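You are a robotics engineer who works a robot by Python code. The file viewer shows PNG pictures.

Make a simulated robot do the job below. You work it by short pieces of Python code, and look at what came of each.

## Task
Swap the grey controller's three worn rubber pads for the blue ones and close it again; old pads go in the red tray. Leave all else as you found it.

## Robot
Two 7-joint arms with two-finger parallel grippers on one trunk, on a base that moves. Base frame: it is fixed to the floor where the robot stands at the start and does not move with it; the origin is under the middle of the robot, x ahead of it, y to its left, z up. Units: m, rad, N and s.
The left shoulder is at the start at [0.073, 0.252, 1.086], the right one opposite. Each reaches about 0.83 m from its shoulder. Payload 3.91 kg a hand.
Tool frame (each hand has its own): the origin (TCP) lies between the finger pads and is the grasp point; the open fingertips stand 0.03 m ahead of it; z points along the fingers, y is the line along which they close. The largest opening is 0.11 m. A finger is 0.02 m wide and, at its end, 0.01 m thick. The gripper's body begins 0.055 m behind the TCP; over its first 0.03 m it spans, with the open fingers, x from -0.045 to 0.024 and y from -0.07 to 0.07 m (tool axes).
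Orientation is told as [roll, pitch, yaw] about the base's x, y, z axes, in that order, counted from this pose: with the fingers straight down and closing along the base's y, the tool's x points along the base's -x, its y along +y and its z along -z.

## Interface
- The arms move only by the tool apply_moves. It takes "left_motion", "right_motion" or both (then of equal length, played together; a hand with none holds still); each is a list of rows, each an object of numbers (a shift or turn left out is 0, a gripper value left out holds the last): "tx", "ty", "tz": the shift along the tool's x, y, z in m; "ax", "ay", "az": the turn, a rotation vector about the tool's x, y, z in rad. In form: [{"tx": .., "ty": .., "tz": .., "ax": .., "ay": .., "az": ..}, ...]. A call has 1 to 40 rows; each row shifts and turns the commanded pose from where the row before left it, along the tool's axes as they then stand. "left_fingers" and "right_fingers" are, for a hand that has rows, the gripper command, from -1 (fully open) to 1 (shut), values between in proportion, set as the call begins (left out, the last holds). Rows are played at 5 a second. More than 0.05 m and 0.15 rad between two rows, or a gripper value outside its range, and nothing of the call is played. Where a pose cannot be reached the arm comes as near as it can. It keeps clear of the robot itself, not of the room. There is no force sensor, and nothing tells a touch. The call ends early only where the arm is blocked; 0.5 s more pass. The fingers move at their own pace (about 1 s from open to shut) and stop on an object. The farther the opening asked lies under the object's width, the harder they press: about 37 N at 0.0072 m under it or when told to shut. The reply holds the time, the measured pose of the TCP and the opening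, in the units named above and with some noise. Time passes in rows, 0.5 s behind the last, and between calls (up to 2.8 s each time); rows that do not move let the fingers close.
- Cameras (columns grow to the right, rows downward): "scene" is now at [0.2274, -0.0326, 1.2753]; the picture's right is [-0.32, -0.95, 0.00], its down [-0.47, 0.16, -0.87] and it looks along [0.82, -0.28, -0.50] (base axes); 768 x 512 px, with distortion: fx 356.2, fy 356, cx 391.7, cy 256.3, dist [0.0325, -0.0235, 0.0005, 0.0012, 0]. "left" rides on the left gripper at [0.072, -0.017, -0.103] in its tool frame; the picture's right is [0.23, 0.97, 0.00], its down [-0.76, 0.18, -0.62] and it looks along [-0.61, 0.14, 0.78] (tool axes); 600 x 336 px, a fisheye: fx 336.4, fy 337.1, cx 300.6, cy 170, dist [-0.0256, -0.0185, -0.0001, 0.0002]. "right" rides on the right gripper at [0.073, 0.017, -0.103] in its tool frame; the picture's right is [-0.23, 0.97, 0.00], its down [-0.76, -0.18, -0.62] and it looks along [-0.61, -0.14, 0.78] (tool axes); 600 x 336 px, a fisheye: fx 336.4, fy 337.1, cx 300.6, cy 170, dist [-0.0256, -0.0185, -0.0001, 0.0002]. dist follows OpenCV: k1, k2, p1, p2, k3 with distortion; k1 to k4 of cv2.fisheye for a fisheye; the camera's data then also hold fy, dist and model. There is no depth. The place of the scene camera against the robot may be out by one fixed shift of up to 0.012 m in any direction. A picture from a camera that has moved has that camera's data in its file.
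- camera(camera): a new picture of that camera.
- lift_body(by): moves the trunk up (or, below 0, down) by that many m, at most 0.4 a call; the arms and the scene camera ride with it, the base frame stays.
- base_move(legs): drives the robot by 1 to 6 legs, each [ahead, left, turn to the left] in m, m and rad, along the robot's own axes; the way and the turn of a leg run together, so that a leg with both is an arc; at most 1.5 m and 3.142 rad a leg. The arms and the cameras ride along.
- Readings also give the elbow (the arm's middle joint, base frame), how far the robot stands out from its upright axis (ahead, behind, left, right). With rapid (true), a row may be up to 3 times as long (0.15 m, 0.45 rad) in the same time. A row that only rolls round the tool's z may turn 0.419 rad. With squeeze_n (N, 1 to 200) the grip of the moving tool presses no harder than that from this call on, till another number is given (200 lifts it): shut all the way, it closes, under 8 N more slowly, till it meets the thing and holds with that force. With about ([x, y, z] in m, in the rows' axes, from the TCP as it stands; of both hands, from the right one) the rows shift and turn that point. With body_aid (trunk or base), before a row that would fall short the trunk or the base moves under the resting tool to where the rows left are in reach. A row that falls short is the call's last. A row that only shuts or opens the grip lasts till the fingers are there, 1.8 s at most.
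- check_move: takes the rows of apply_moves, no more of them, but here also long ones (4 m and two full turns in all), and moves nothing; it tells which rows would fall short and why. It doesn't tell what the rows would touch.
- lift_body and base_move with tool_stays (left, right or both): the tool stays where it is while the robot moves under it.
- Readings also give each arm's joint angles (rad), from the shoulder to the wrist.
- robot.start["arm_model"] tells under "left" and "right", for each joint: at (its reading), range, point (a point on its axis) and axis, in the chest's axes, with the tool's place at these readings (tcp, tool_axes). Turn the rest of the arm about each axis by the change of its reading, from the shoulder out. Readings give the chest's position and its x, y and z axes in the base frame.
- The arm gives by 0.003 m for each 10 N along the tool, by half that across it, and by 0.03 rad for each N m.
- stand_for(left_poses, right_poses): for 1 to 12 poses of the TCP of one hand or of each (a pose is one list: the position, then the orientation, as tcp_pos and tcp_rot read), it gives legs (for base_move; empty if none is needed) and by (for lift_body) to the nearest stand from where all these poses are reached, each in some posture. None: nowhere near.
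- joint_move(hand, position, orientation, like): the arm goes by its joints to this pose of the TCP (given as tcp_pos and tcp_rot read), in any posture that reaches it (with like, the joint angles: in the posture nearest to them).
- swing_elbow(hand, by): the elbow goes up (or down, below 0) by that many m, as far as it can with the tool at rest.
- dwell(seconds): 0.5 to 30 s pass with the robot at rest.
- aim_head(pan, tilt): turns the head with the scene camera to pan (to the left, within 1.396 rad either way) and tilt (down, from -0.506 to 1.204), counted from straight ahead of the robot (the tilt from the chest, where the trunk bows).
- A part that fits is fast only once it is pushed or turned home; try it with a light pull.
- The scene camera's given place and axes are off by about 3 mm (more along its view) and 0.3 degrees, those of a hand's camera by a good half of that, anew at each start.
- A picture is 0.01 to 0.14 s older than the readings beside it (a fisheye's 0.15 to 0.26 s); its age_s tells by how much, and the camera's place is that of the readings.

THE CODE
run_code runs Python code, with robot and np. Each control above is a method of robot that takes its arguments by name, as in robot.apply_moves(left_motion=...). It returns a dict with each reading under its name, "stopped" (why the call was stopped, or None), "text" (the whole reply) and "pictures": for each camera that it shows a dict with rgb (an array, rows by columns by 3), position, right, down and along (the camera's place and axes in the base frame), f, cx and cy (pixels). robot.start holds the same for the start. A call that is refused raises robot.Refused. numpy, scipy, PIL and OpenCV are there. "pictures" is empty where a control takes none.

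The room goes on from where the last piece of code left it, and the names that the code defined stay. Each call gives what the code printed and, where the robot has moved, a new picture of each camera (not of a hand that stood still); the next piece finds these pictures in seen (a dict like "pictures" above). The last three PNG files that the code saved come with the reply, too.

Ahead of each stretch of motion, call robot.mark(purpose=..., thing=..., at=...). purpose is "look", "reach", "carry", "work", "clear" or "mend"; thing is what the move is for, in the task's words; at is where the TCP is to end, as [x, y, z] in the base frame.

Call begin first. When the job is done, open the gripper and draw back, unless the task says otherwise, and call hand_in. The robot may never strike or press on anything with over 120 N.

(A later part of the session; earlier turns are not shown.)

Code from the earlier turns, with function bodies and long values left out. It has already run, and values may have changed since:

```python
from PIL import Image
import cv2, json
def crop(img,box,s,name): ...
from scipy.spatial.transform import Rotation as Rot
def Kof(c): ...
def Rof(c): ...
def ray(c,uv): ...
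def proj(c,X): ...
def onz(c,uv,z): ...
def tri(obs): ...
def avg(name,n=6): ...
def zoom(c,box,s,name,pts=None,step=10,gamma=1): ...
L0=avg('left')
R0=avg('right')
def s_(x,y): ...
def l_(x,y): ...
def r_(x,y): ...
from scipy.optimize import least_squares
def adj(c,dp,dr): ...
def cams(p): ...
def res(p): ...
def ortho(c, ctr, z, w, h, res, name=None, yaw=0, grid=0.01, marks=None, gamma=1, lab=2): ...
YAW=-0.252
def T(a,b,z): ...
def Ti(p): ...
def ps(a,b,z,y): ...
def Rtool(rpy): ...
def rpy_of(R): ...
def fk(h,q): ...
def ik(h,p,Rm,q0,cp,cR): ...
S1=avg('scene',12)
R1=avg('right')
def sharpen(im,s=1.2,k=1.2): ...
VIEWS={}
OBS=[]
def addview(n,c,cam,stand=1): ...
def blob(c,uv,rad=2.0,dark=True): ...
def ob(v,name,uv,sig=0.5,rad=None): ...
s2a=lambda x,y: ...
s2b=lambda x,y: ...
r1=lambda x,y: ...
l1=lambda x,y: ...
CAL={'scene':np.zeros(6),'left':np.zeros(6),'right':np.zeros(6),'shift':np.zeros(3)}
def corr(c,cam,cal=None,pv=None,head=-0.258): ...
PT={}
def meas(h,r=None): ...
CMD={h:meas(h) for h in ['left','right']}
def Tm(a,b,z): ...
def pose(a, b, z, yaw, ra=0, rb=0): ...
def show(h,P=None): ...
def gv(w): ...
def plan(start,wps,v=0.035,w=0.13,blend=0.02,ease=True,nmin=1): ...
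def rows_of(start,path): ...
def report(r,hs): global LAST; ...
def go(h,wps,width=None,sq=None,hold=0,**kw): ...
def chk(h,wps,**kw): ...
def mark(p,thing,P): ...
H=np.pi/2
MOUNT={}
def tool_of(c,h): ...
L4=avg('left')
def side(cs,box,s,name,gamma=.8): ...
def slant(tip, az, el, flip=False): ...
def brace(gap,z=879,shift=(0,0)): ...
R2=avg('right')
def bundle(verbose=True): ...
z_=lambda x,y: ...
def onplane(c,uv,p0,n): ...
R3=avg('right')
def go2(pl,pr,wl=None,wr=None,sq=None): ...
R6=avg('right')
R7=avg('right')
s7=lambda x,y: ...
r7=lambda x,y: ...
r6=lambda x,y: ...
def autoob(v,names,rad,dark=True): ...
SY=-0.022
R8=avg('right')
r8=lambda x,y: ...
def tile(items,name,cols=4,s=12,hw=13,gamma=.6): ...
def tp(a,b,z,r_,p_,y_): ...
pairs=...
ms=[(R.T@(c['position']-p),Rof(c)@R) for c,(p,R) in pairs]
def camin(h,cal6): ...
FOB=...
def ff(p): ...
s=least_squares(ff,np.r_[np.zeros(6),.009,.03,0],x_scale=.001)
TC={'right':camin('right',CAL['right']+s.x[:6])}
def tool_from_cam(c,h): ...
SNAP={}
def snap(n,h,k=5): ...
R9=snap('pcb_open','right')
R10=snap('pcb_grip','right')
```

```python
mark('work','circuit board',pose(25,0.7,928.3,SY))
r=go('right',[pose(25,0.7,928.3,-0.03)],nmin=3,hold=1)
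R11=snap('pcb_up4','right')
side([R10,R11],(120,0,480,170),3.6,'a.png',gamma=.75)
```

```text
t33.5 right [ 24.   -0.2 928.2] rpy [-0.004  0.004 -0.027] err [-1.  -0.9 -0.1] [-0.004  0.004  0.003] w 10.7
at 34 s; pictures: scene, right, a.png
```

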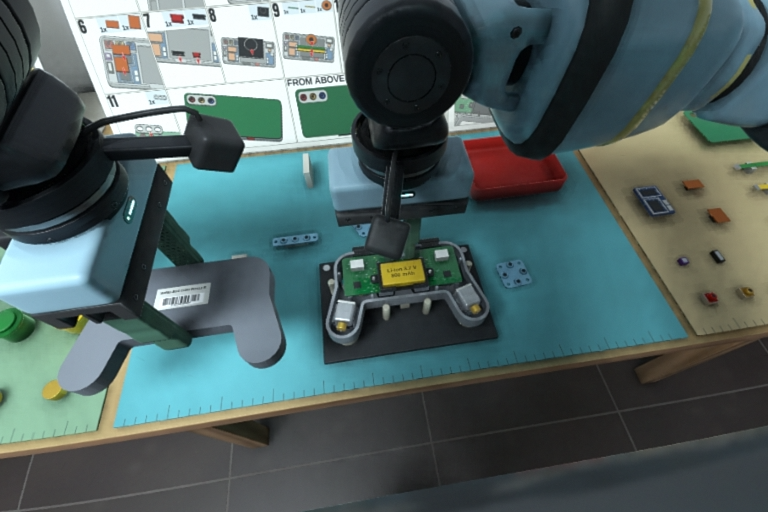

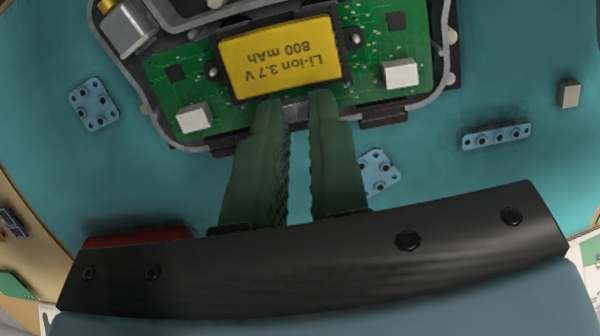

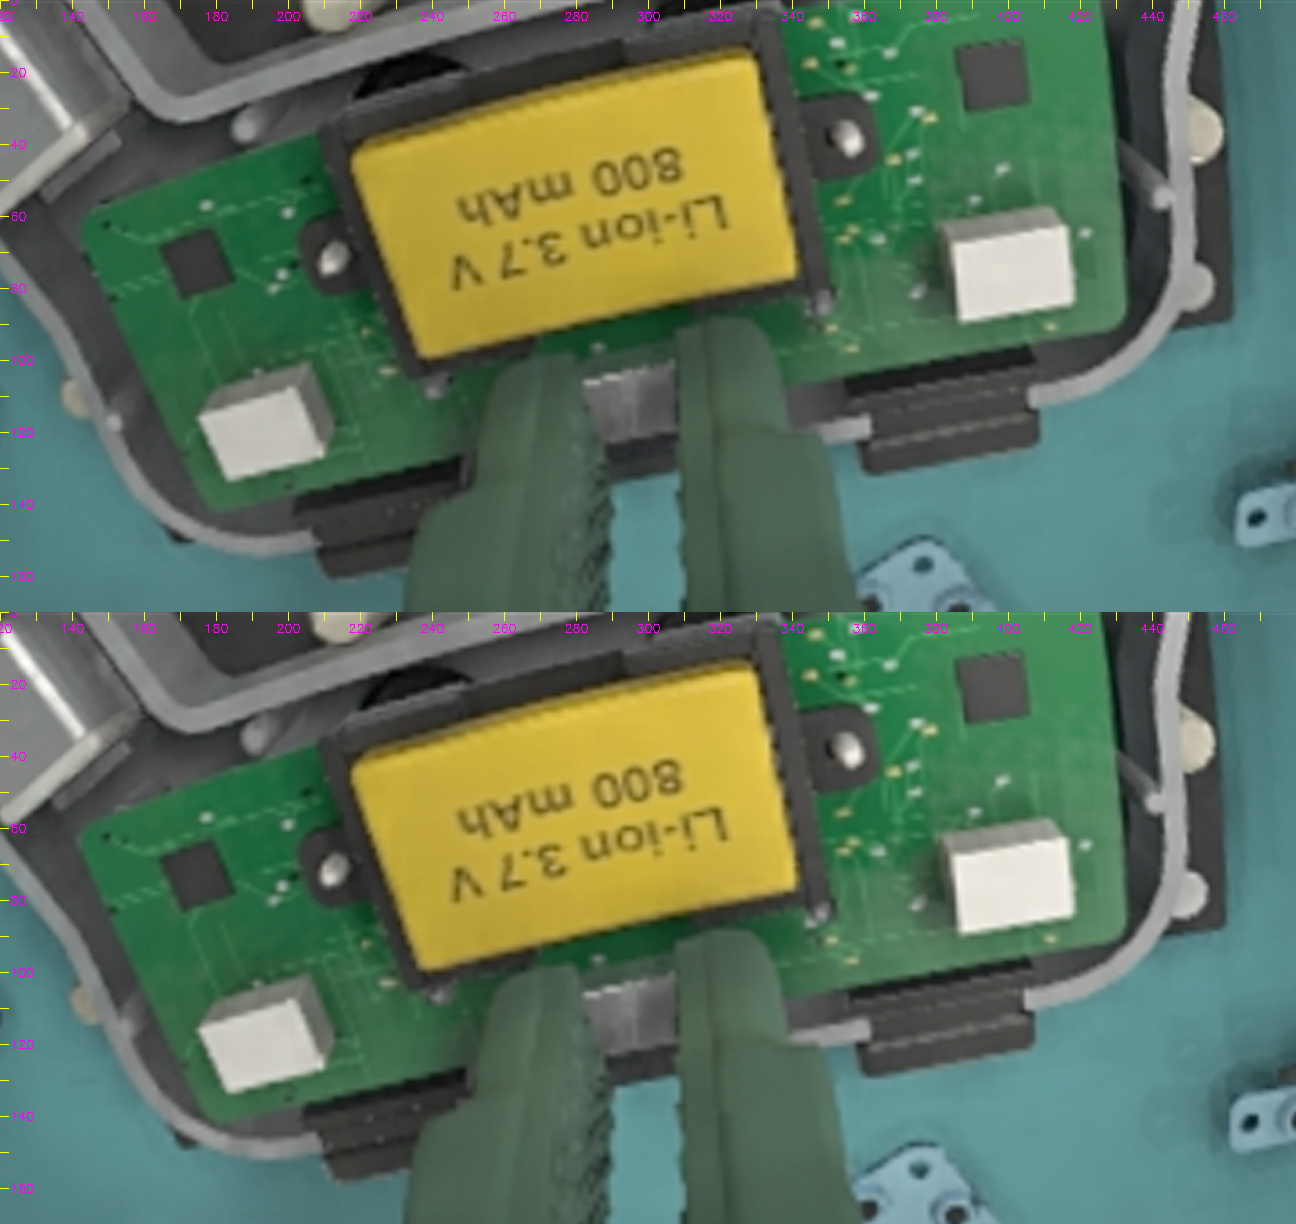

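```python
zoom(R3,(0,140,130,215),10,'a.png',gamma=.8)
zoom(R7,(15,35,160,245),5,'b.png',gamma=.9)
cS1=corr(S1,'scene')
for u0,u1 in [((453,131),(394,213)),((457,265),(408,398))]: print('card',Ti(tri([(VIEWS['S0']['cc'],u0),(cS1,u1)])[0]))
```

```text
card [ 0.4108 -0.0583  1.117 ]
card [ 0.2625 -0.0549  0.8582]
at 34 s; pictures: a.png, b.png
```

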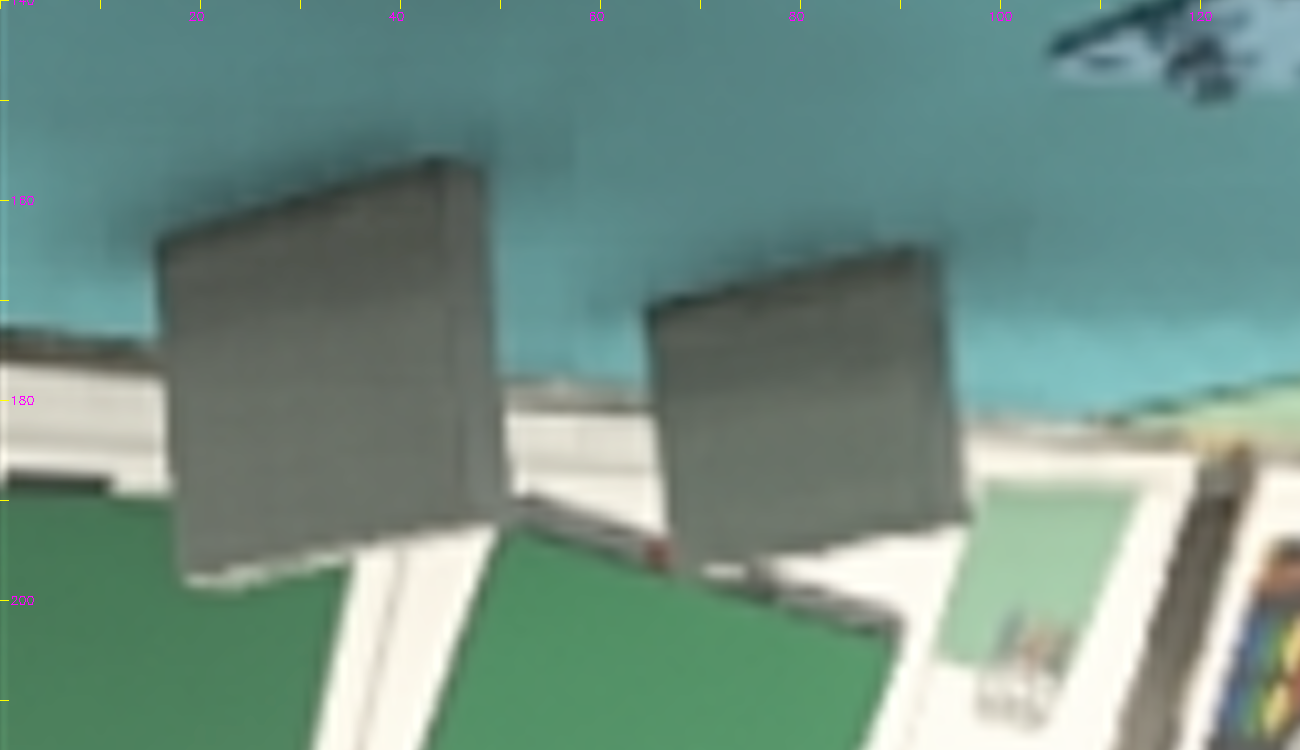

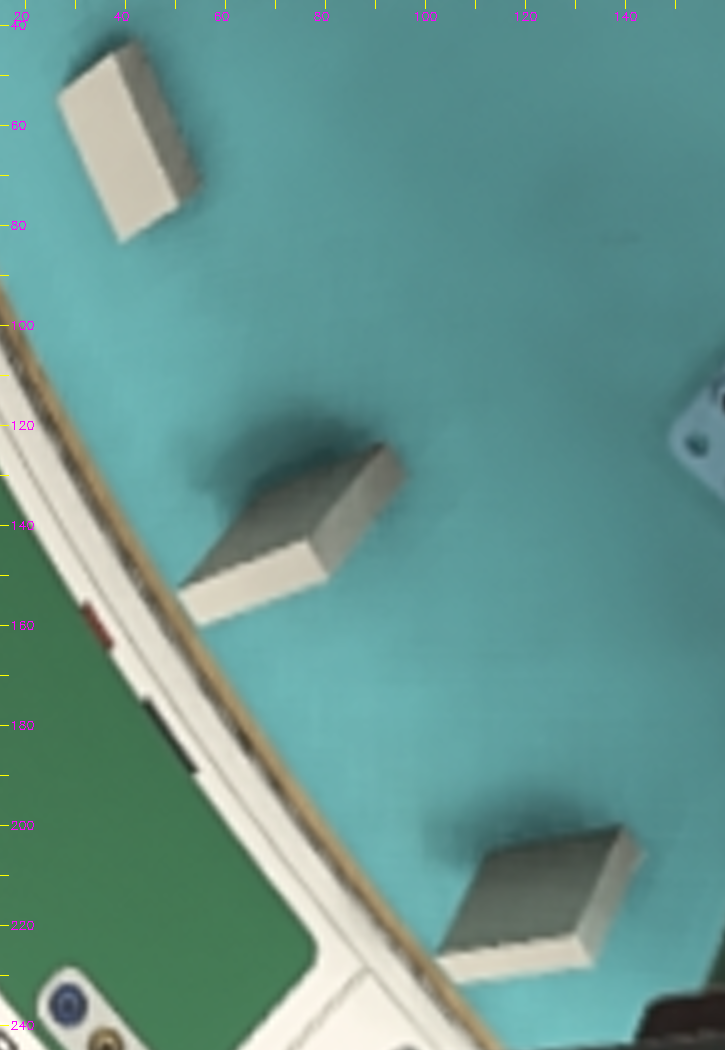

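```python
import inspect
def bundle(verbose=True):
    names=sorted({o_[1] for o_ in OBS});names=[n for n in names if sum(o_[1]==n for o_ in OBS)>1];vs=list(VIEWS)
    ob_=[o_ for o_ in OBS if o_[1] in names]
    X0=np.array([PT[n] if n in PT else tri([(corr(VIEWS[o_[0]]['c'],VIEWS[o_[0]]['cam']),o_[2]) for o_ in ob_ if o_[1]==n])[0] for n in names])
    nv=len(vs);n0=27+6*nv
    byv={v:[o_ for o_ in ob_ if o_[0]==v] for v in vs}
    idx={v:[names.index(o_[1]) for o_ in byv[v]] for v in vs}
    UV={v:np.array([o_[2] for o_ in byv[v]]) for v in vs};SG={v:np.array([o_[3] for o_ in byv[v]])[:,None] for v in vs}
    def cam_i(p,i):
        cal={'scene':p[0:6],'left':p[6:12],'right':p[12:18],'shift':p[18:21]};w=VIEWS[vs[i]]
        c=corr(w['c'],w['cam'],cal,p[27+6*i:33+6*i],0 if w['stand']==0 else -0.258)
        if w['stand']==0: c=adj(c,np.array([p[21],p[22],0])+np.cross([0,0,p[23]],c['position']),np.array([0,0,p[23]]))
        return c
    sg=np.r_[[.002,.002,.003],[.004]*3,[.0012,.0012,.002],[.0025]*3,[.0012,.0012,.002],[.0025]*3,[.006]*3,[.001,.001,.002],[.001,.001,.002],np.concatenate([VIEWS[v].get('sg',[.0005]*3+[.0015]*3) for v in vs])]
    def rv(p,i):
        v=vs[i]
        if not idx[v]: return np.zeros(0)
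        e=(proj(cam_i(p,i),p[n0:].reshape(-1,3)[idx[v]])-UV[v])/SG[v];return (e/(1+(e/2.5)**2)**.25).ravel()
    def rf(p):
        c=camin('right',p[12:18]);return np.ravel([(proj(c,np.array([p[24]+.009,s*(w/2000+p[26]),p[25]+.0295]))-uv)/.45 for w,s,uv in FOB])
    def f(p): return np.concatenate([rv(p,i) for i in range(nv)]+[rf(p),p[:n0]/sg])
    def jac(p):
        J=[];h=1e-6
        for i,v in enumerate(vs):
            r0=rv(p,i);Ji=np.zeros((len(r0),len(p)))
            if len(r0):
                k0={'scene':0,'left':6,'right':12}[VIEWS[v]['cam']]
                for k in list(range(k0,k0+6))+list(range(18,24))+list(range(27+6*i,33+6*i)):
                    q=p.copy();q[k]+=h;Ji[:,k]=(rv(q,i)-r0)/h
                for ax in range(3):
                    q=p.copy();q[n0+ax::3]+=h;d=(rv(q,i)-r0)/h
                    for j,m in enumerate(idx[v]): Ji[2*j:2*j+2,n0+3*m+ax]=d[2*j:2*j+2]
            J.append(Ji)
        r0=rf(p);Ji=np.zeros((len(r0),len(p)))
        for k in list(range(12,18))+[24,25,26]:
            q=p.copy();q[k]+=h;Ji[:,k]=(rf(q)-r0)/h
        J.append(Ji);Ji=np.zeros((n0,len(p)));Ji[:,:n0]=np.diag(1/sg);J.append(Ji);return np.vstack(J)
    s=least_squares(f,np.r_[np.zeros(n0),X0.ravel()],jac=jac,x_scale=0.001,method='lm');p=s.x;X=p[n0:].reshape(-1,3)
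    CAL.update({'scene':p[0:6],'left':p[6:12],'right':p[12:18],'shift':p[18:21]});PT.update(dict(zip(names,X)));TC['right']=camin('right',CAL['right']);TC['left']=camin('left',CAL['left'])
    for i,v in enumerate(vs): VIEWS[v]['cc']=cam_i(p,i);VIEWS[v]['pv']=p[27+6*i:33+6*i]
    sd=np.sqrt(np.diag(np.linalg.inv(s.jac.T@s.jac)))
    print({k:np.round(v*1000,1) for k,v in CAL.items()},'finger',np.round(p[24:27]*1000,1),'cost %.1f'%s.cost,len(s.fun)-len(p))
    if verbose:
        for i,n in enumerate(names):
            if verbose is True or any(n.startswith(x) for x in verbose):
                print(n,np.round(Ti(X[i])*1000,1),np.round(sd[n0+3*i:n0+3*i+3]*1000,1),' '.join('%s:%.1f'%(o_[0],np.linalg.norm(proj(VIEWS[o_[0]]['cc'],X[i])-o_[2])) for o_ in ob_ if o_[1]==n))
FOB=[x for x in FOB if not(x[0]==52.05 and x[1]==-1)]
for v in ('L2','L3','R2','R6','R7','R8'): VIEWS[v]['sg']=[.002,.002,.003]+[.006]*3
addview('R3',R3,'right');addview('R10',R10,'right');addview('R11',R11,'right');addview('L4',L4,'left');VIEWS['R3']['sg']=[.001]*3+[.003]*3
r3=lambda x,y:(x/10,140+y/10);r7b=lambda x,y:(15+x/5,35+y/5)
for k,a_,b_ in [('v2FT',(182,581),(177,592)),('v2NT',(467,528),(309,540)),('v2NB',(443,157),(386,443)),('v2NBl',(483,166),(407,476)),('v1FT',(672,567),(437,957)),('v1NT',(942,523),(578,933)),('v1NB',(918,249),(623,826)),('v1FB',(644,312),(487,853))]:
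    ob('R3',k,r3(*a_),.6);ob('R7',k,r7b(*b_),.6)
ob('R7','u2F',r7b(188,610),.7);ob('R7','u2N',r7b(319,560),.7);ob('R7','u1F',r7b(445,971),.7);ob('R7','u1N',r7b(586,950),.7);ob('R7','blk3',r7b(119,148),.7)
c=corr(R3,'right')
for k,rad in (('q2F',6),('q2L',6),('q2N',6)): q=blob(R3,proj(c,PT[k]),rad);print(k,proj(c,PT[k]),q);ob('R3',k,q,.5)
ob('R3','plate FR',(170+969/4,40+(690-640)/4),.8)
for v in ('R10','R11'): autoob(v,['q2F','q2L','q2N','q2R','stL','stM','stR','q1NL','q1FL'],2.8)
autoob('L4',['q1FL','q1FR','q1NL','q1NR'],3)
z_=lambda x,y:(120+x/3.6,y/3.6)
for k,p in {'batFL':(799,276),'batFR':(422,361),'batNL':(755,55),'batNR':(349,153),'chipL':(993,75),'chipR':(197,263),'conLFL':(1075,301),'conLFR':(959,322),'conLNR':(950,238),'conLNL':(1066,221),'conRFL':(318,455),'conRNL':(294,390),'conRFR':(227,480),'conRNR':(199,416),'earL':(851,142),'earR':(331,261),'fpinR':(244,128),'postL':(824,302),'postR':(434,387),'spinL':(1163,198),'plate BL':(1233,319)}.items(): ob('R10',k,z_(*p),.6)
bundle(['v','u1','u2','chip','post','q2','st','blk3','plate'])
for v in ('R10','R11','R8'): print(v,show('right',tool_from_cam(VIEWS[v]['cc'],'right')))
```

```text
q2F [214.9915  11.8813] [210.9835  18.2707]
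q2L [256.869   22.4063] [253.8646  28.0622]
q2N [293.2205  -1.6616] [295.5918  -1.3624]
R10 q2F [ 97.4 121.9] [ 97.4 122.7]
R10 q2L [100.  100.9] [ 99.8 102. ]
R10 q2N [79.7 93. ] [79.6 93.8]
R10 q2R [ 78. 114.] [ 78.  114.8]
R10 stL [517.7 136.6] [518.1 135.7]
R10 stM [500.9 140.1] [501.4 139.3]
R10 stR [483.2 143.7] [483.5 142.8]
R10 q1NL [386.1 170.4] [386.3 170.1]
R10 q1FL [380.3 189.8] [380.7 189.5]
R11 q2F [ 98.2 119.3] [ 99.8 121. ]
R11 q2L [100.9  98.6] [102.3 100.2]
R11 q2N [80.8 90.7] [82.2 92.4]
R11 q2R [ 78.9 111.6] [ 80.5 113.2]
R11 stL [514.6 134.6] [516.  133.9]
R11 stM [497.9 138.1] [499.3 137.2]
R11 stR [480.3 141.5] [481.5 140.9]
R11 q1NL [383.8 167.9] [385.3 167.7]
R11 q1FL [378.2 187.2] [379.8 187. ]
L4 q1FL [120.4  99. ] [118.1  98.4]
L4 q1FR [127.1  76.9] [124.9  76.3]
L4 q1NL [142.7 109.9] [140.4 109.3]
L4 q1NR [150.2  88.1] [147.9  87.6]
{'scene': array([-0.6, -0.3,  1. , -4. , -1.7,  4. ]), 'left': array([-0. ,  0.4,  3.1,  0.2, -0.3,  1.5]), 'right': array([ 0.8,  0.8,  2.9, -2.9, -0.4, -0.1]), 'shift': array([ 5.1,  4.3, -1.2])} finger [-0.3 -0.9  1.1] cost 104.1 397
blk3 [199.7 -64.9 863.3] [2.1 1.1 2.1] S0:0.5 L0:0.2 S2:0.2 R7:0.4
chipL [ -6.   49.9 894.3] [0.5 0.4 1.2] S7:0.1 R7:0.2 R8:0.5 R10:0.4
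chipR [ -8.3 -46.3 894.2] [0.5 0.5 1. ] S7:0.2 R6:0.5 R8:0.4 R10:0.4
plate BL [ 49.9  93.5 859.1] [0.6 0.5 1.1] S0:0.3 L0:0.4 S2:0.2 L2:0.0 L3:0.0 R8:0.2 R10:0.5
plate BR [ 48.4 -92.1 859.3] [0.5 0.5 0.9] R2:0.1 R1:0.4 R8:0.2
plate FL [-70.6  94.2 857.5] [0.9 0.6 1.7] S0:0.1 L0:0.3 S2:0.2
plate FR [-72.2 -90.6 859.1] [0.6 0.5 0.9] S0:0.2 L0:0.6 R0:1.5 S2:0.4 R2:0.1 R3:1.2
postL [ 17.2  25.3 896.8] [0.6 0.4 1.1] S7:0.6 R7:0.4 R8:0.4 R10:1.0
postR [ 16.2 -22.7 896. ] [0.5 0.4 1.1] S7:0.3 R7:0.1 R8:0.2 R10:0.2
q2F [  13.4 -134.3  858. ] [0.5 0.4 0.8] S2:0.0 R1:0.1 R0:0.1 R2:0.1 S7:0.0 R8:0.1 R3:0.6 R10:0.1 R11:0.0
q2L [   0.5 -123.3  858. ] [0.5 0.4 0.8] S2:0.1 R1:0.2 R0:0.3 R2:0.1 S7:0.1 R8:0.1 R3:0.4 R10:0.1 R11:0.0
q2N [ -10.6 -136.3  857.8] [0.5 0.4 0.8] S2:0.2 R1:0.1 R0:0.2 R2:0.2 S7:0.1 R8:0.1 R3:6.6 R10:0.1 R11:0.2
q2R [   2.5 -147.5  857.6] [0.5 0.4 0.8] S2:0.1 R1:0.3 R0:0.3 S7:0.0 R8:0.0 R10:0.1 R11:0.0
stL [ 87.7 134.5 866.6] [0.6 0.5 1. ] S2:0.0 L1:0.1 S7:0.2 R8:0.1 R10:0.1 R11:0.1
stM [ 87.8 120.7 866.3] [0.6 0.5 1. ] S2:0.0 L1:0.0 S7:0.1 R8:0.0 R10:0.1 R11:0.1
stR [ 87.6 106.6 866.4] [0.6 0.5 1. ] S2:0.1 L1:0.1 S7:0.1 R8:0.0 R10:0.1 R11:0.0
sthL [ 87.6 144.3 865.5] [0.7 0.6 1.3] S2:0.0 L1:0.0
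sthR [ 87.3  96.6 864.6] [0.6 0.5 1.3] S2:0.1 L1:0.1
u1B [181.5 100.  854.8] [2.2 0.8 3. ] S2:0.2 L1:0.2
u1F [219.5  99.7 884.1] [1.6 0.7 1.6] S2:0.4 L1:0.3 R7:0.3
u1N [180.3  99.4 884.5] [1.3 0.7 1.5] S2:0.3 L1:0.1 R7:0.2
u2B [180.3   9.7 856.5] [1.9 1.1 3. ] S2:0.1 L1:0.1
u2F [218.8   9.9 884.1] [1.6 0.7 1.6] S2:0.4 L1:0.3 R7:0.3
u2N [179.9   9.9 885.2] [1.3 0.6 1.5] S2:0.5 L1:0.1 R7:0.4
v1FB [219.2  96.  854.7] [2.  1.1 1.5] R3:0.1 R7:0.1
v1FT [220.3  97.4 882.3] [2.  1.1 1.4] R3:0.2 R7:0.2
v1NB [180.9  95.9 854.7] [1.7 1.1 1.5] R3:0.4 R7:0.4
v1NT [181.2  96.4 882.9] [1.7 1.1 1.4] R3:0.4 R7:0.3
v2FT [219.    6.4 883.6] [1.5 0.7 1.2] R3:0.1 R7:0.1
v2NB [181.2   6.6 854.3] [1.3 0.7 1.2] R3:0.5 R7:0.5
v2NBl [181.3  13.7 854.1] [1.3 0.7 1.2] R3:0.1 R7:0.1
v2NT [180.8   6.3 884.1] [1.2 0.7 1.1] R3:0.5 R7:0.5
R10 right [ 25.    1.2 924.9] rpy [-0.001  0.005 -0.027]
R11 right [ 24.4   1.3 928. ] rpy [-0.002  0.004 -0.027]
R8 right [ 24.7   1.2 948.2] rpy [-0.003  0.002 -0.008]
at 34 s; pictures: none, as the robot has not moved
```

```python
OBS[:]=[o_ for o_ in OBS if not(o_[0]=='R3' and o_[1]=='q2N')]
PCB_REST=pose(218,54.3,915.6,-0.03)
chk('right',[pose(25,0.7,975,-0.03),pose(218,54.3,960,-0.03),PCB_REST])
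mark('carry','circuit board',PCB_REST)
p1=plan(CMD['right'],[pose(25,0.7,958,-0.03)],v=0.006,ease=False)
p1+=plan(p1[-1],[pose(25,0.7,985,-0.03),pose(218,54.3,975,-0.03),pose(218,54.3,922,-0.03)],v=0.028,blend=0.015)
def run(h,path,width=None,sq=None):
    a={h+'_motion':rows_of(CMD[h],path)}
    if width is not None: a[h+'_fingers']=gv(width)
    if sq is not None: a['squeeze_n']=sq
    r=robot.apply_moves(**a);CMD[h]=path[-1];report(r,[h]);return r
r=run('right',p1+[p1[-1]])
R12=snap('pcb_over_rest','right');S8=avg('scene',8)
zoom(S8,(310,220,510,360),7,'a.png',gamma=.8)
```

```text
every row is in reach
t37.3 right [217.8  55.  922.2] rpy [-0.004  0.004 -0.027] err [-0.2  0.7  0.2] [-0.004  0.004  0.003] w 10.7
at 37 s; pictures: scene, right, a.png
```

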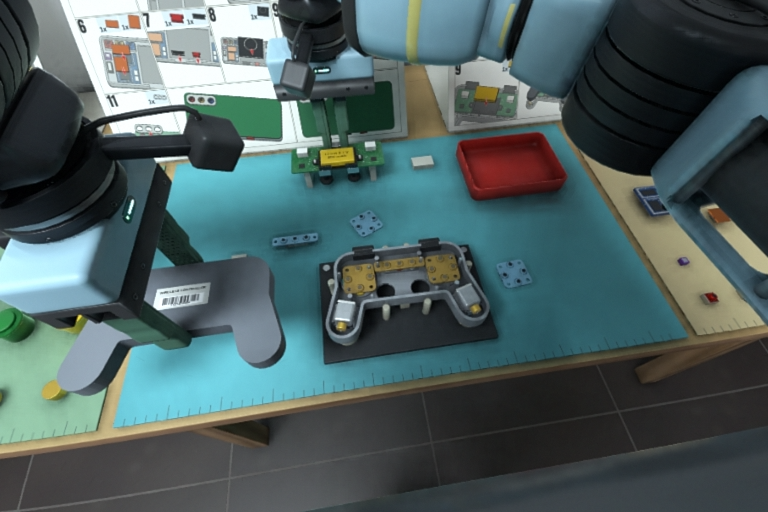

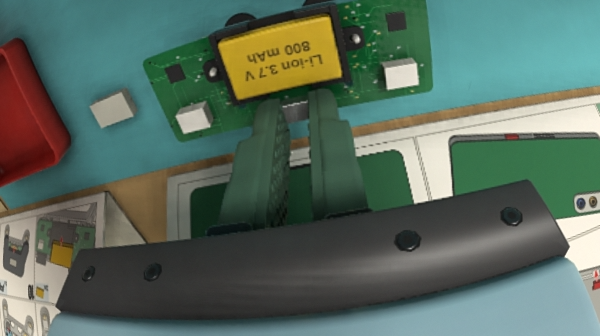

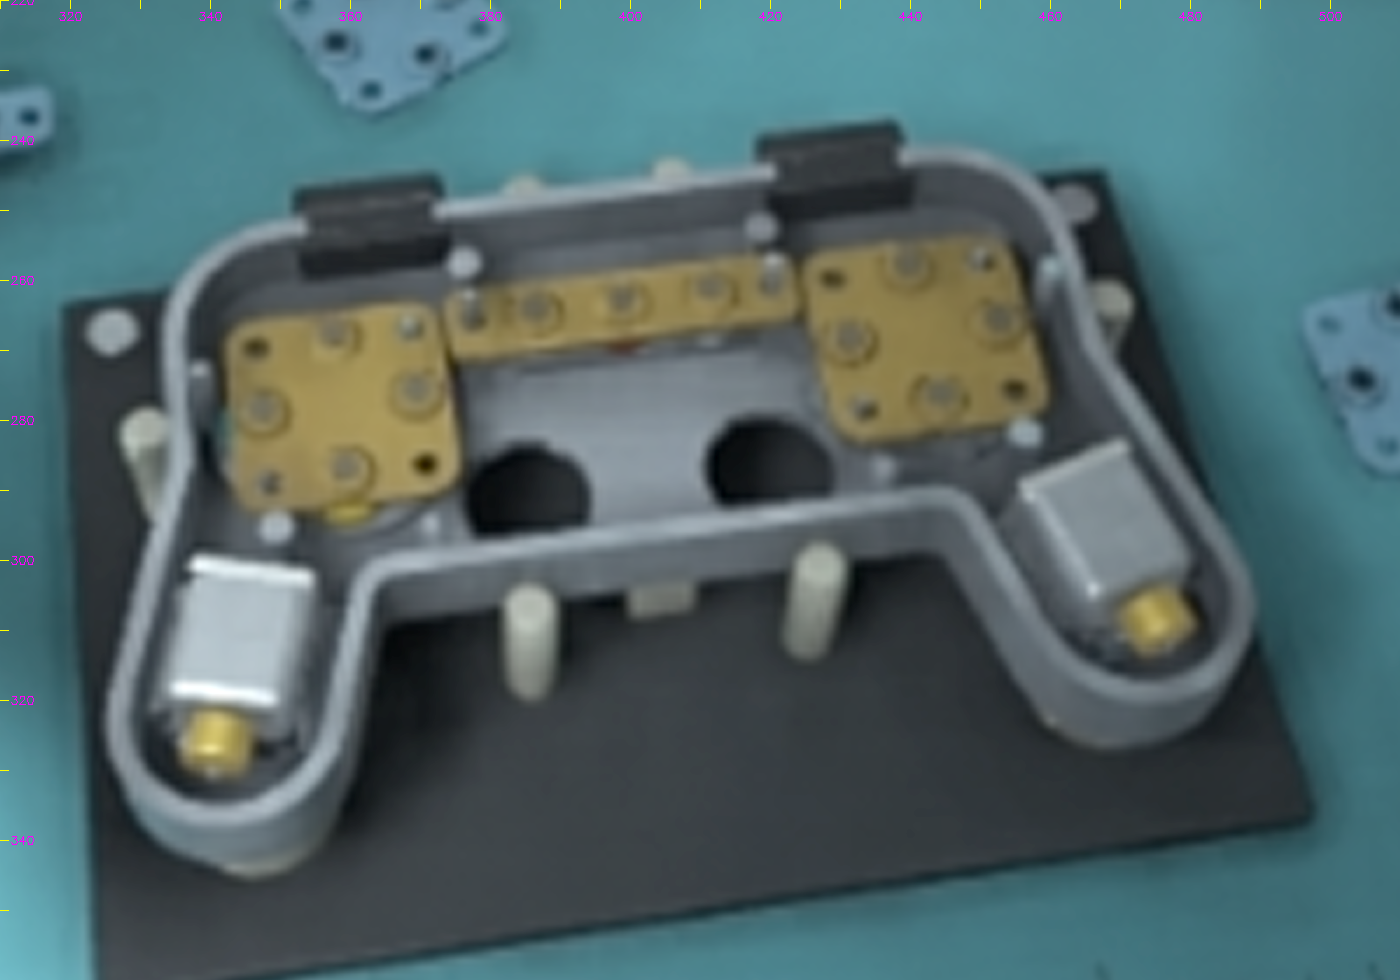

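```python
mark('carry','circuit board',PCB_REST)
r=go('right',[PCB_REST],nmin=3,hold=1)
R13=snap('pcb_on_rest','right');S9=avg('scene',6)
side([S8,S9],(280,125,400,200),9,'a.png')
def track(c0,c1,uvs,hw=7,sr=8):
    g0=c0['rgb'].astype(np.float32);g1=c1['rgb'].astype(np.float32);out=[]
    for uv in uvs:
        (u,v),(u1,v1)=(uv[:2],uv[2:]) if len(uv)==4 else (uv,uv)
        s=4;M=lambda x,y,h:np.array([[s,0,-(x-h)*s],[0,s,-(y-h)*s]],float)
        t=cv2.warpAffine(g0,M(u,v,hw),(2*hw*s+1,)*2,flags=cv2.INTER_CUBIC);w=cv2.warpAffine(g1,M(u1,v1,hw+sr),(2*(hw+sr)*s+1,)*2,flags=cv2.INTER_CUBIC)
        m=cv2.matchTemplate(w,t,cv2.TM_CCOEFF_NORMED);_,mx,_,(x,y)=cv2.minMaxLoc(m);dx=dy=0
        if 0<x<m.shape[1]-1: dx=.5*(m[y,x-1]-m[y,x+1])/(m[y,x-1]-2*m[y,x]+m[y,x+1])
        if 0<y<m.shape[0]-1: dy=.5*(m[y-1,x]-m[y+1,x])/(m[y-1,x]-2*m[y,x]+m[y+1,x])
        out.append([u1+(x+dx)/s-sr-u,v1+(y+dy)/s-sr-v,mx])
    return np.array(out)
PCBF=[(175,73),(396,21),(193,119),(401,74),(218,43),(329,16),(290,65)]
for c in (R11,R12,R13): print(track(R10,c,PCBF,hw=12).round(2).tolist())
```

```text
t38.2 right [218.   54.1 917.4] rpy [-0.004  0.004 -0.027] err [ 0.  -0.2  1.8] [-0.004  0.004  0.003] w 10.7
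[[-0.01, 0.0, 1.0], [0.01, 0.04, 1.0], [0.02, 0.0, 1.0], [0.0, -0.0, 1.0], [-0.02, -0.02, 1.0], [0.04, 0.03, 1.0], [0.01, -0.0, 1.0]]
[[-0.04, 0.03, 0.95], [0.07, -0.08, 0.9], [-0.17, -0.11, 0.99], [0.35, 0.02, 1.0], [0.01, 0.07, 0.98], [-0.11, 0.12, 0.99], [-0.07, 0.04, 1.0]]
[[-0.08, -0.02, 0.95], [0.1, -0.07, 0.88], [-0.17, -0.14, 0.99], [0.44, -0.0, 1.0], [0.08, 0.12, 0.98], [-0.04, 0.09, 0.99], [-0.07, 0.06, 0.99]]
at 38 s; pictures: scene, right, a.png
```

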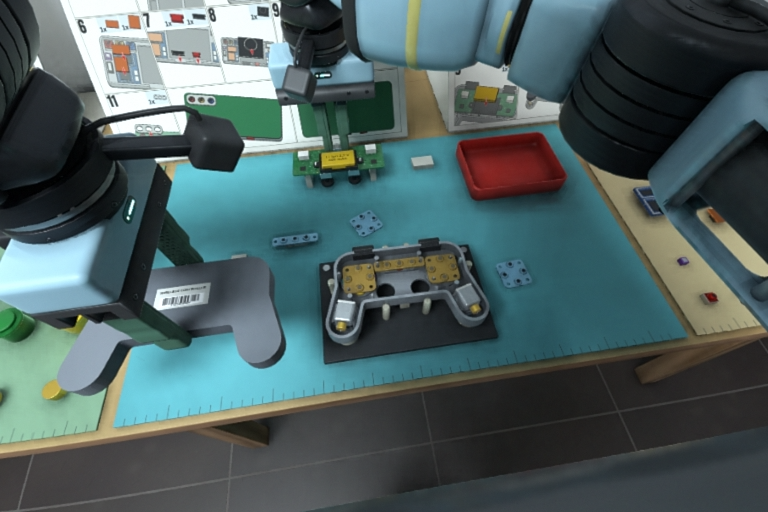

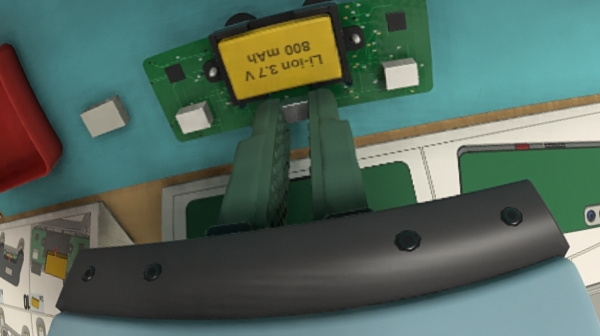

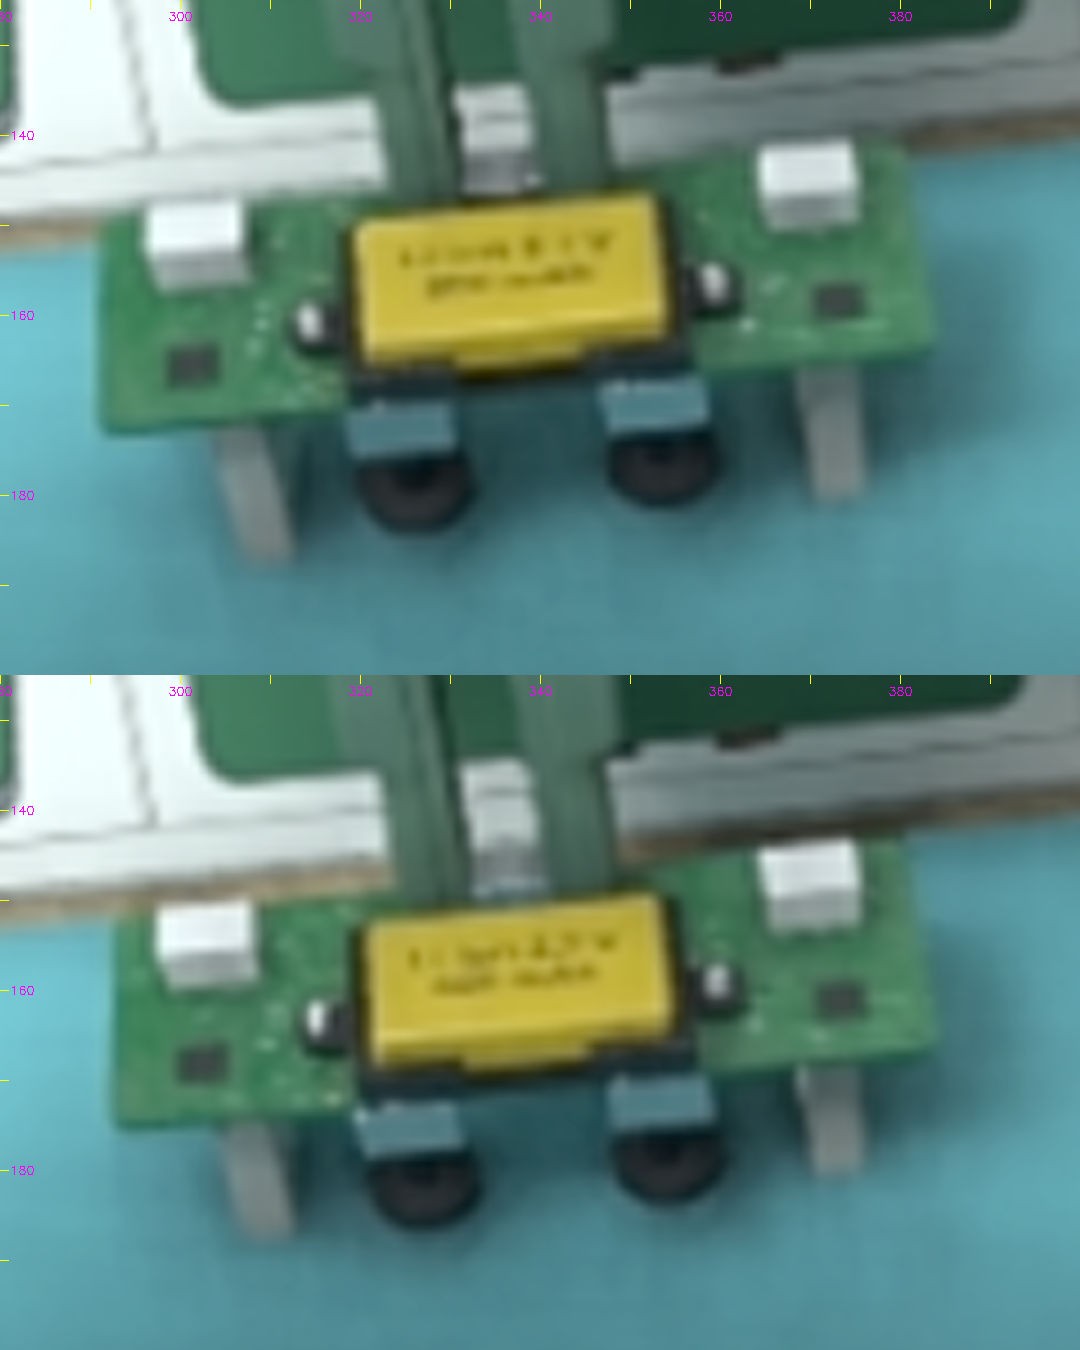

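```python
mark('clear','circuit board',pose(218,54.3,955,-0.03))
r=go('right',[],width=22,hold=2)
R14=snap('pcb_released','right')
print(track(R13,R14,PCBF,hw=12).round(2).tolist())
mark('reach','worn right pad',pose(4,-45,945,H+SY))
r=go('right',[pose(218,54.3,960,-0.03),pose(60,-30,975,H-.35),pose(4,-45,945,H+SY)],width=None,v=0.03,w=0.14,hold=1)
R15=snap('over_padR','right',8)
zoom(R15,(190,10,430,230),5,'a.png',gamma=.75)
ortho(corr(R15,'right'),Tm(0,-10,0),0.890,0.17,0.10,0.00012,'c.png',YAW,gamma=.75);
```

```text
t39.0 right [217.9  53.6 915.5] rpy [-0.004  0.004 -0.027] err [-0.1 -0.7 -0.1] [-0.004  0.004  0.003] w 21.7
[[-1.14, 1.2, 0.98], [0.39, 1.02, 0.97], [-0.86, 1.52, 0.98], [0.76, 1.29, 0.99], [-1.15, 1.08, 1.0], [-0.06, 0.8, 0.99], [-0.38, 1.28, 0.97]]
t42.4 right [  4.3 -45.8 943. ] rpy [-0.002 -0.001  1.549] err [ 0.3 -0.8 -2. ] [ 0.001 -0.002  0.   ] w 21.7
at 42 s; pictures: scene, right, a.png, c.png
```

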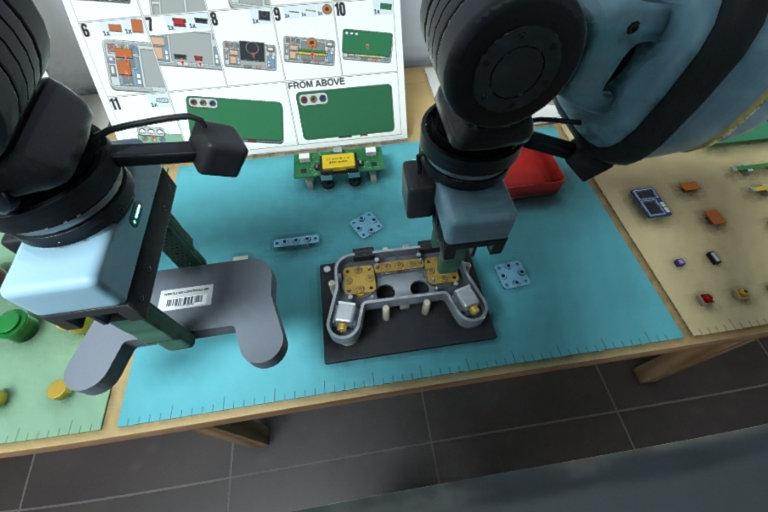

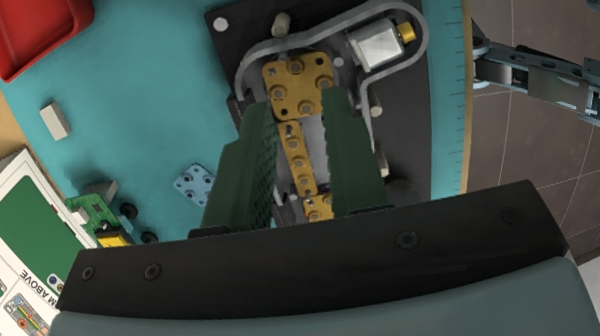

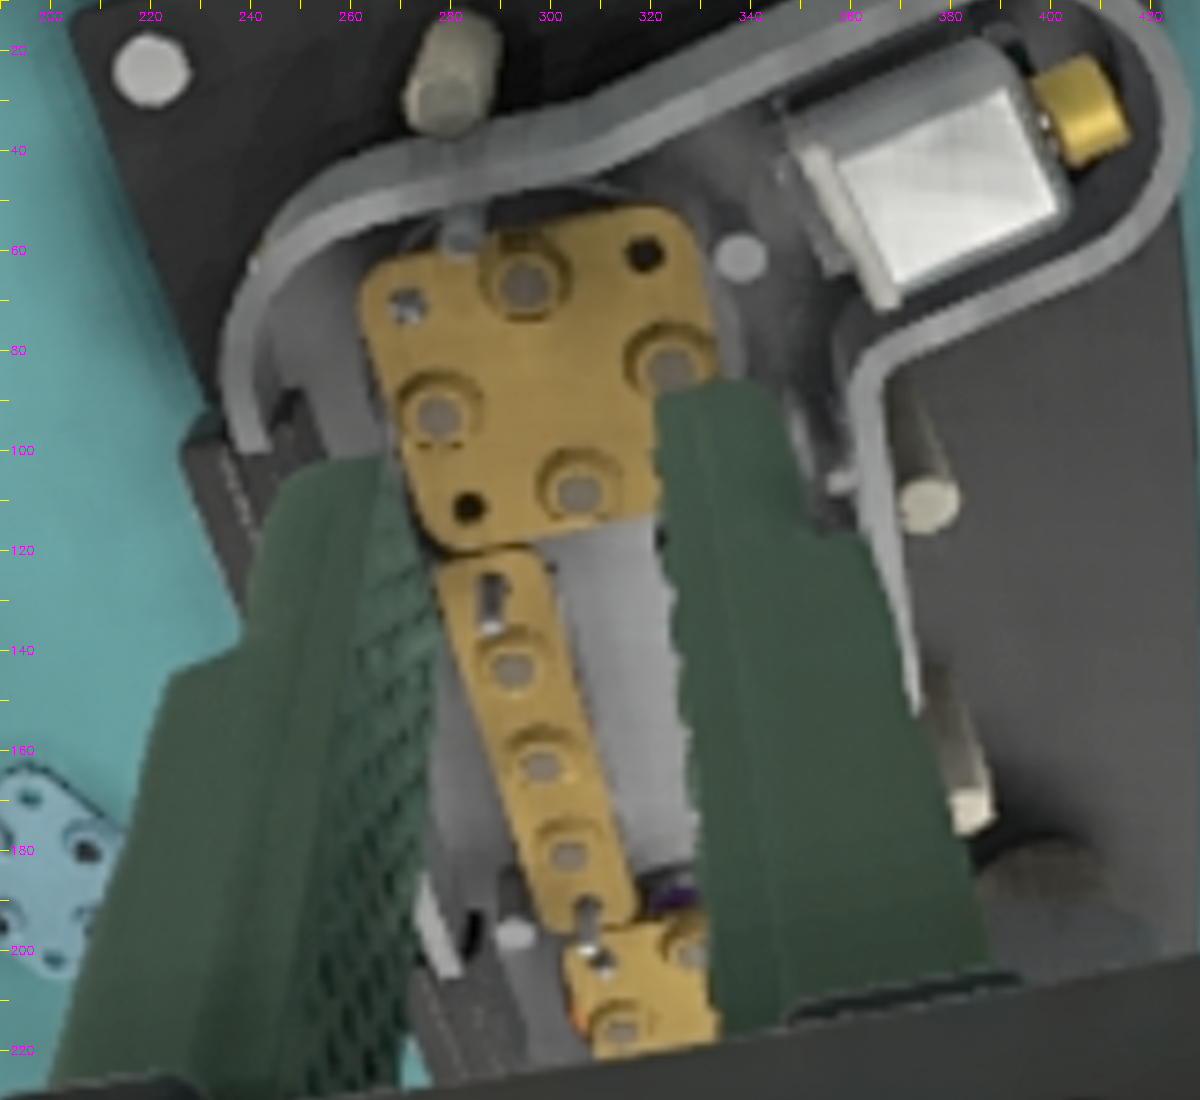

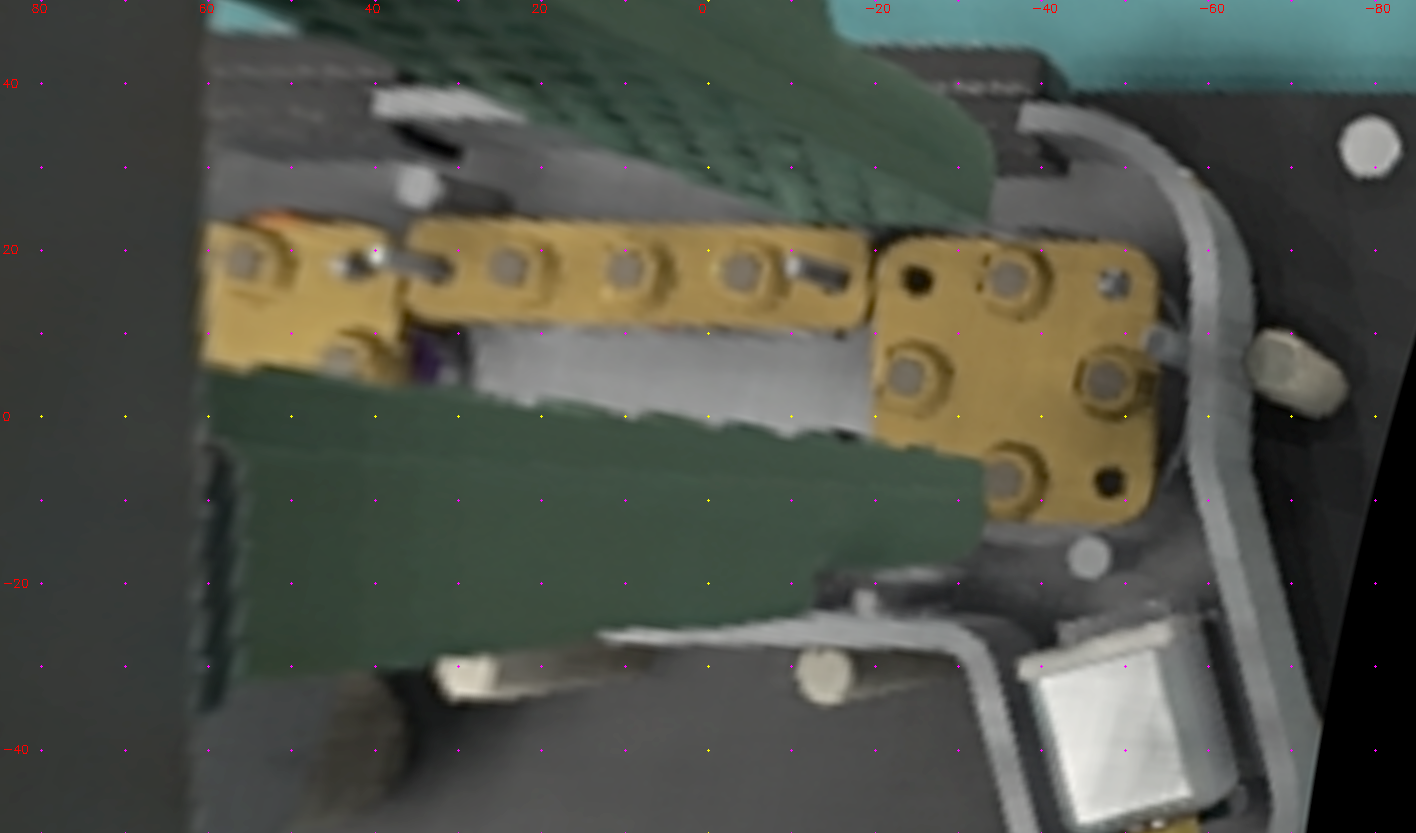

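```python
addview('S8',S8,'scene');addview('R15',R15,'right');VIEWS['S8']['sg']=[.001]*3+[.003]*3
r15=lambda x,y:(190+x/5,10+y/5)
D2={'oRF':((910,264),(437,416)),'oRL':((850,339),(579,494)),'oRR':((998,319),(525,286)),'oRN':((941,395),(675,369)),'oRhFL':((832,277),(468,508)),'oRhNR':((1014,389),(644,255)),'pRFR':((984,259),(408,308)),'pRNL':((864,407),None),
'oSL':((536,308),(569,856)),'oSM':((624,299),(542,766)),'oSR':((711,290),(513,670)),'postL':((469,299),(588,946)),'postR':((772,264),(491,627)),
'oLF':((335,334),(623,1031)),'oLL':((261,409),None),'oLR':((415,390),None),'oLN':((346,468),None),'oLhFL':((256,346),None),'oLhNR':((426,463),None),'pLFR':((410,325),(601,966)),'pLNL':((269,481),None),
'supRL':((465,263),(515,934)),'supRR':((760,227),None),'supFL':((276,526),None),'supFR':((1024,434),(741,258)),'spinR':((1049,268),(463,243)),'fpinR':((884,466),(843,482)),'spinL':((201,371),None),'fpinL':((430,522),None),'pegFR':((820,562),(929,505)),'screwR':(None,(153,71)),'screw':((112,331),None),
'rimRR':((899,157),(256,452)),'rimLR':((438,208),(452,975))}
for k,(a_,b_) in D2.items():
    if a_: ob('S8',k,s7(*a_),.45)
    if b_: ob('R15',k,r15(*b_),.5)
ob('R10','rimRR',z_(314,541),.7);ob('R10','rimLR',z_(869,427),.7);ob('R7','rimRR',r7(107,50),.7);ob('R7','rimLR',r7(304,643),.7)
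autoob('S8',['q1FL','q1FR','q1NL','q1NR','q2F','q2L','q2N','q2R','stL','stM','stR'],1.6)
autoob('R15',['q1FR','q1NR'],2.6)
bundle(['o','p','sup','spin','fpin','rim'])
print(show('right',tool_from_cam(VIEWS['R15']['cc'],'right')))
ortho(VIEWS['S8']['cc'],Tm(0,0,0),0.890,0.17,0.10,0.00012,'c.png',YAW,gamma=.75);
zoom(R15,(220,40,360,130),10,'a.png',gamma=.55)
```

```text
S8 q1FL [360.7 215.8] [360.8 215.9]
S8 q1FR [373.3 217.5] [373.3 217.6]
S8 q1NL [357.9 225.9] [358. 226.]
S8 q1NR [370.7 227.6] [370.7 227.7]
S8 q2F [509.6 263.6] [509.9 263.7]
S8 q2L [504.2 274. ] [504.5 274.2]
S8 q2N [518.1 280.7] [518.1 280.6]
S8 q2R [523.3 269.9] [523.3 270. ]
S8 stL [282.9 239.3] [282.9 239.4]
S8 stM [294.3 237.9] [294.4 237.9]
S8 stR [305.7 236.5] [305.6 236.6]
R15 q1FR [187.6 181.3] [186.3 178.7]
R15 q1NR [208.7 182.9] [207.2 180.3]
{'scene': array([-0.5, -0.5,  1. , -4.9, -1.4,  3.8]), 'left': array([-0.3,  0.3,  2.9, -0.3, -0.3,  1.4]), 'right': array([ 1. ,  1.3,  2.9, -3.4, -1. , -0.5]), 'shift': array([ 5.5,  4.3, -0.7])} finger [-0.7 -1.2  1.1] cost 93.5 473
fpinL [-20.4  36.4 897.7] [0.5 0.5 1.1] S7:0.1 R7:0.1 S8:0.1
fpinR [-22.3 -31.8 898.6] [0.4 0.3 0.8] S7:0.3 R7:0.4 R8:0.6 R10:0.6 S8:0.5 R15:0.2
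oLF [ 17.9  46.8 891.1] [0.5 0.6 1. ] S8:0.1 R15:0.1
oRF [ 16.2 -45.2 891.1] [0.5 0.4 1.1] S8:0.2 R15:0.1
oRL [  4.4 -32.7 891. ] [0.5 0.4 1.1] S8:0.3 R15:0.2
oRN [ -8.3 -44.4 891.3] [0.4 0.4 1.1] S8:0.1 R15:0.0
oRR [  3.9 -56.6 890.8] [0.4 0.4 1.1] S8:0.0 R15:0.0
oRhFL [ 16.5 -33.  889.2] [0.5 0.4 1.1] S8:0.2 R15:0.1
oRhNR [ -8.  -56.4 889.3] [0.4 0.4 1.1] S8:0.1 R15:0.0
oSL [ 17.4  14.9 891.3] [0.5 0.5 1. ] S8:0.1 R15:0.0
oSM [ 17.1   0.9 891. ] [0.5 0.5 1. ] S8:0.2 R15:0.1
oSR [ 16.8 -12.9 891. ] [0.5 0.5 1.1] S8:0.4 R15:0.2
pLFR [ 18.1  34.9 890.3] [0.5 0.5 1. ] S8:0.1 R15:0.1
pRFR [ 15.7 -57.2 890.4] [0.5 0.4 1.2] S8:0.3 R15:0.2
pcbFL [ 29.5  62.8 893.9] [0.6 0.5 1.2] S7:0.1 R7:0.3 R8:0.2
pcbNL [-15.9  64.3 892.9] [0.6 0.6 1.2] S7:0.3 R7:0.3
pegFR [-31.8 -20.6 887.7] [0.4 0.4 1. ] S7:0.1 R7:0.3 S8:0.4 R15:0.3
plate BL [ 50.4  93.4 859. ] [0.6 0.5 1. ] S0:0.3 L0:0.3 S2:0.2 L2:0.0 L3:0.0 R8:0.2 R10:0.4
plate BR [ 48.6 -92.3 859.5] [0.5 0.5 0.8] R2:0.1 R1:0.3 R8:0.2
plate FL [-70.3  94.  857.6] [0.8 0.6 1.7] S0:0.1 L0:0.3 S2:0.2
plate FR [-72.  -90.8 859.4] [0.5 0.5 0.8] S0:0.2 L0:0.6 R0:1.5 S2:0.5 R2:0.3 R3:0.9
postL [ 17.6  25.2 896.6] [0.4 0.3 0.9] S7:0.7 R7:0.4 R8:0.5 R10:0.9 S8:0.2 R15:0.0
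postR [ 16.4 -22.7 896.7] [0.4 0.3 0.9] S7:0.2 R7:0.5 R8:0.1 R10:0.4 S8:0.3 R15:0.5
rimLR [ 36.3  27.8 894.8] [0.5 0.4 0.9] S8:0.0 R15:0.6 R10:0.2 R7:0.8
rimRR [ 34.5 -47.7 894.7] [0.4 0.4 0.9] S8:0.4 R15:0.2 R10:0.5 R7:0.5
spinL [ 10.5  67.6 898.6] [0.6 0.4 1.1] S7:0.6 R7:0.9 R8:0.5 R10:1.0 S8:0.4
spinR [  7.5 -65.  897.9] [0.4 0.4 0.9] S7:0.2 R6:0.6 R8:0.9 S8:0.3 R15:0.2
supFR [-17.2 -55.  892.1] [0.4 0.4 1.1] S8:0.1 R15:0.0
supRL [ 26.9  24.9 892.3] [0.5 0.5 1. ] S8:0.1 R15:0.0
right [  5.  -45.7 944.3] rpy [-0.003 -0.     1.549]
at 42 s; pictures: c.png, a.png
```

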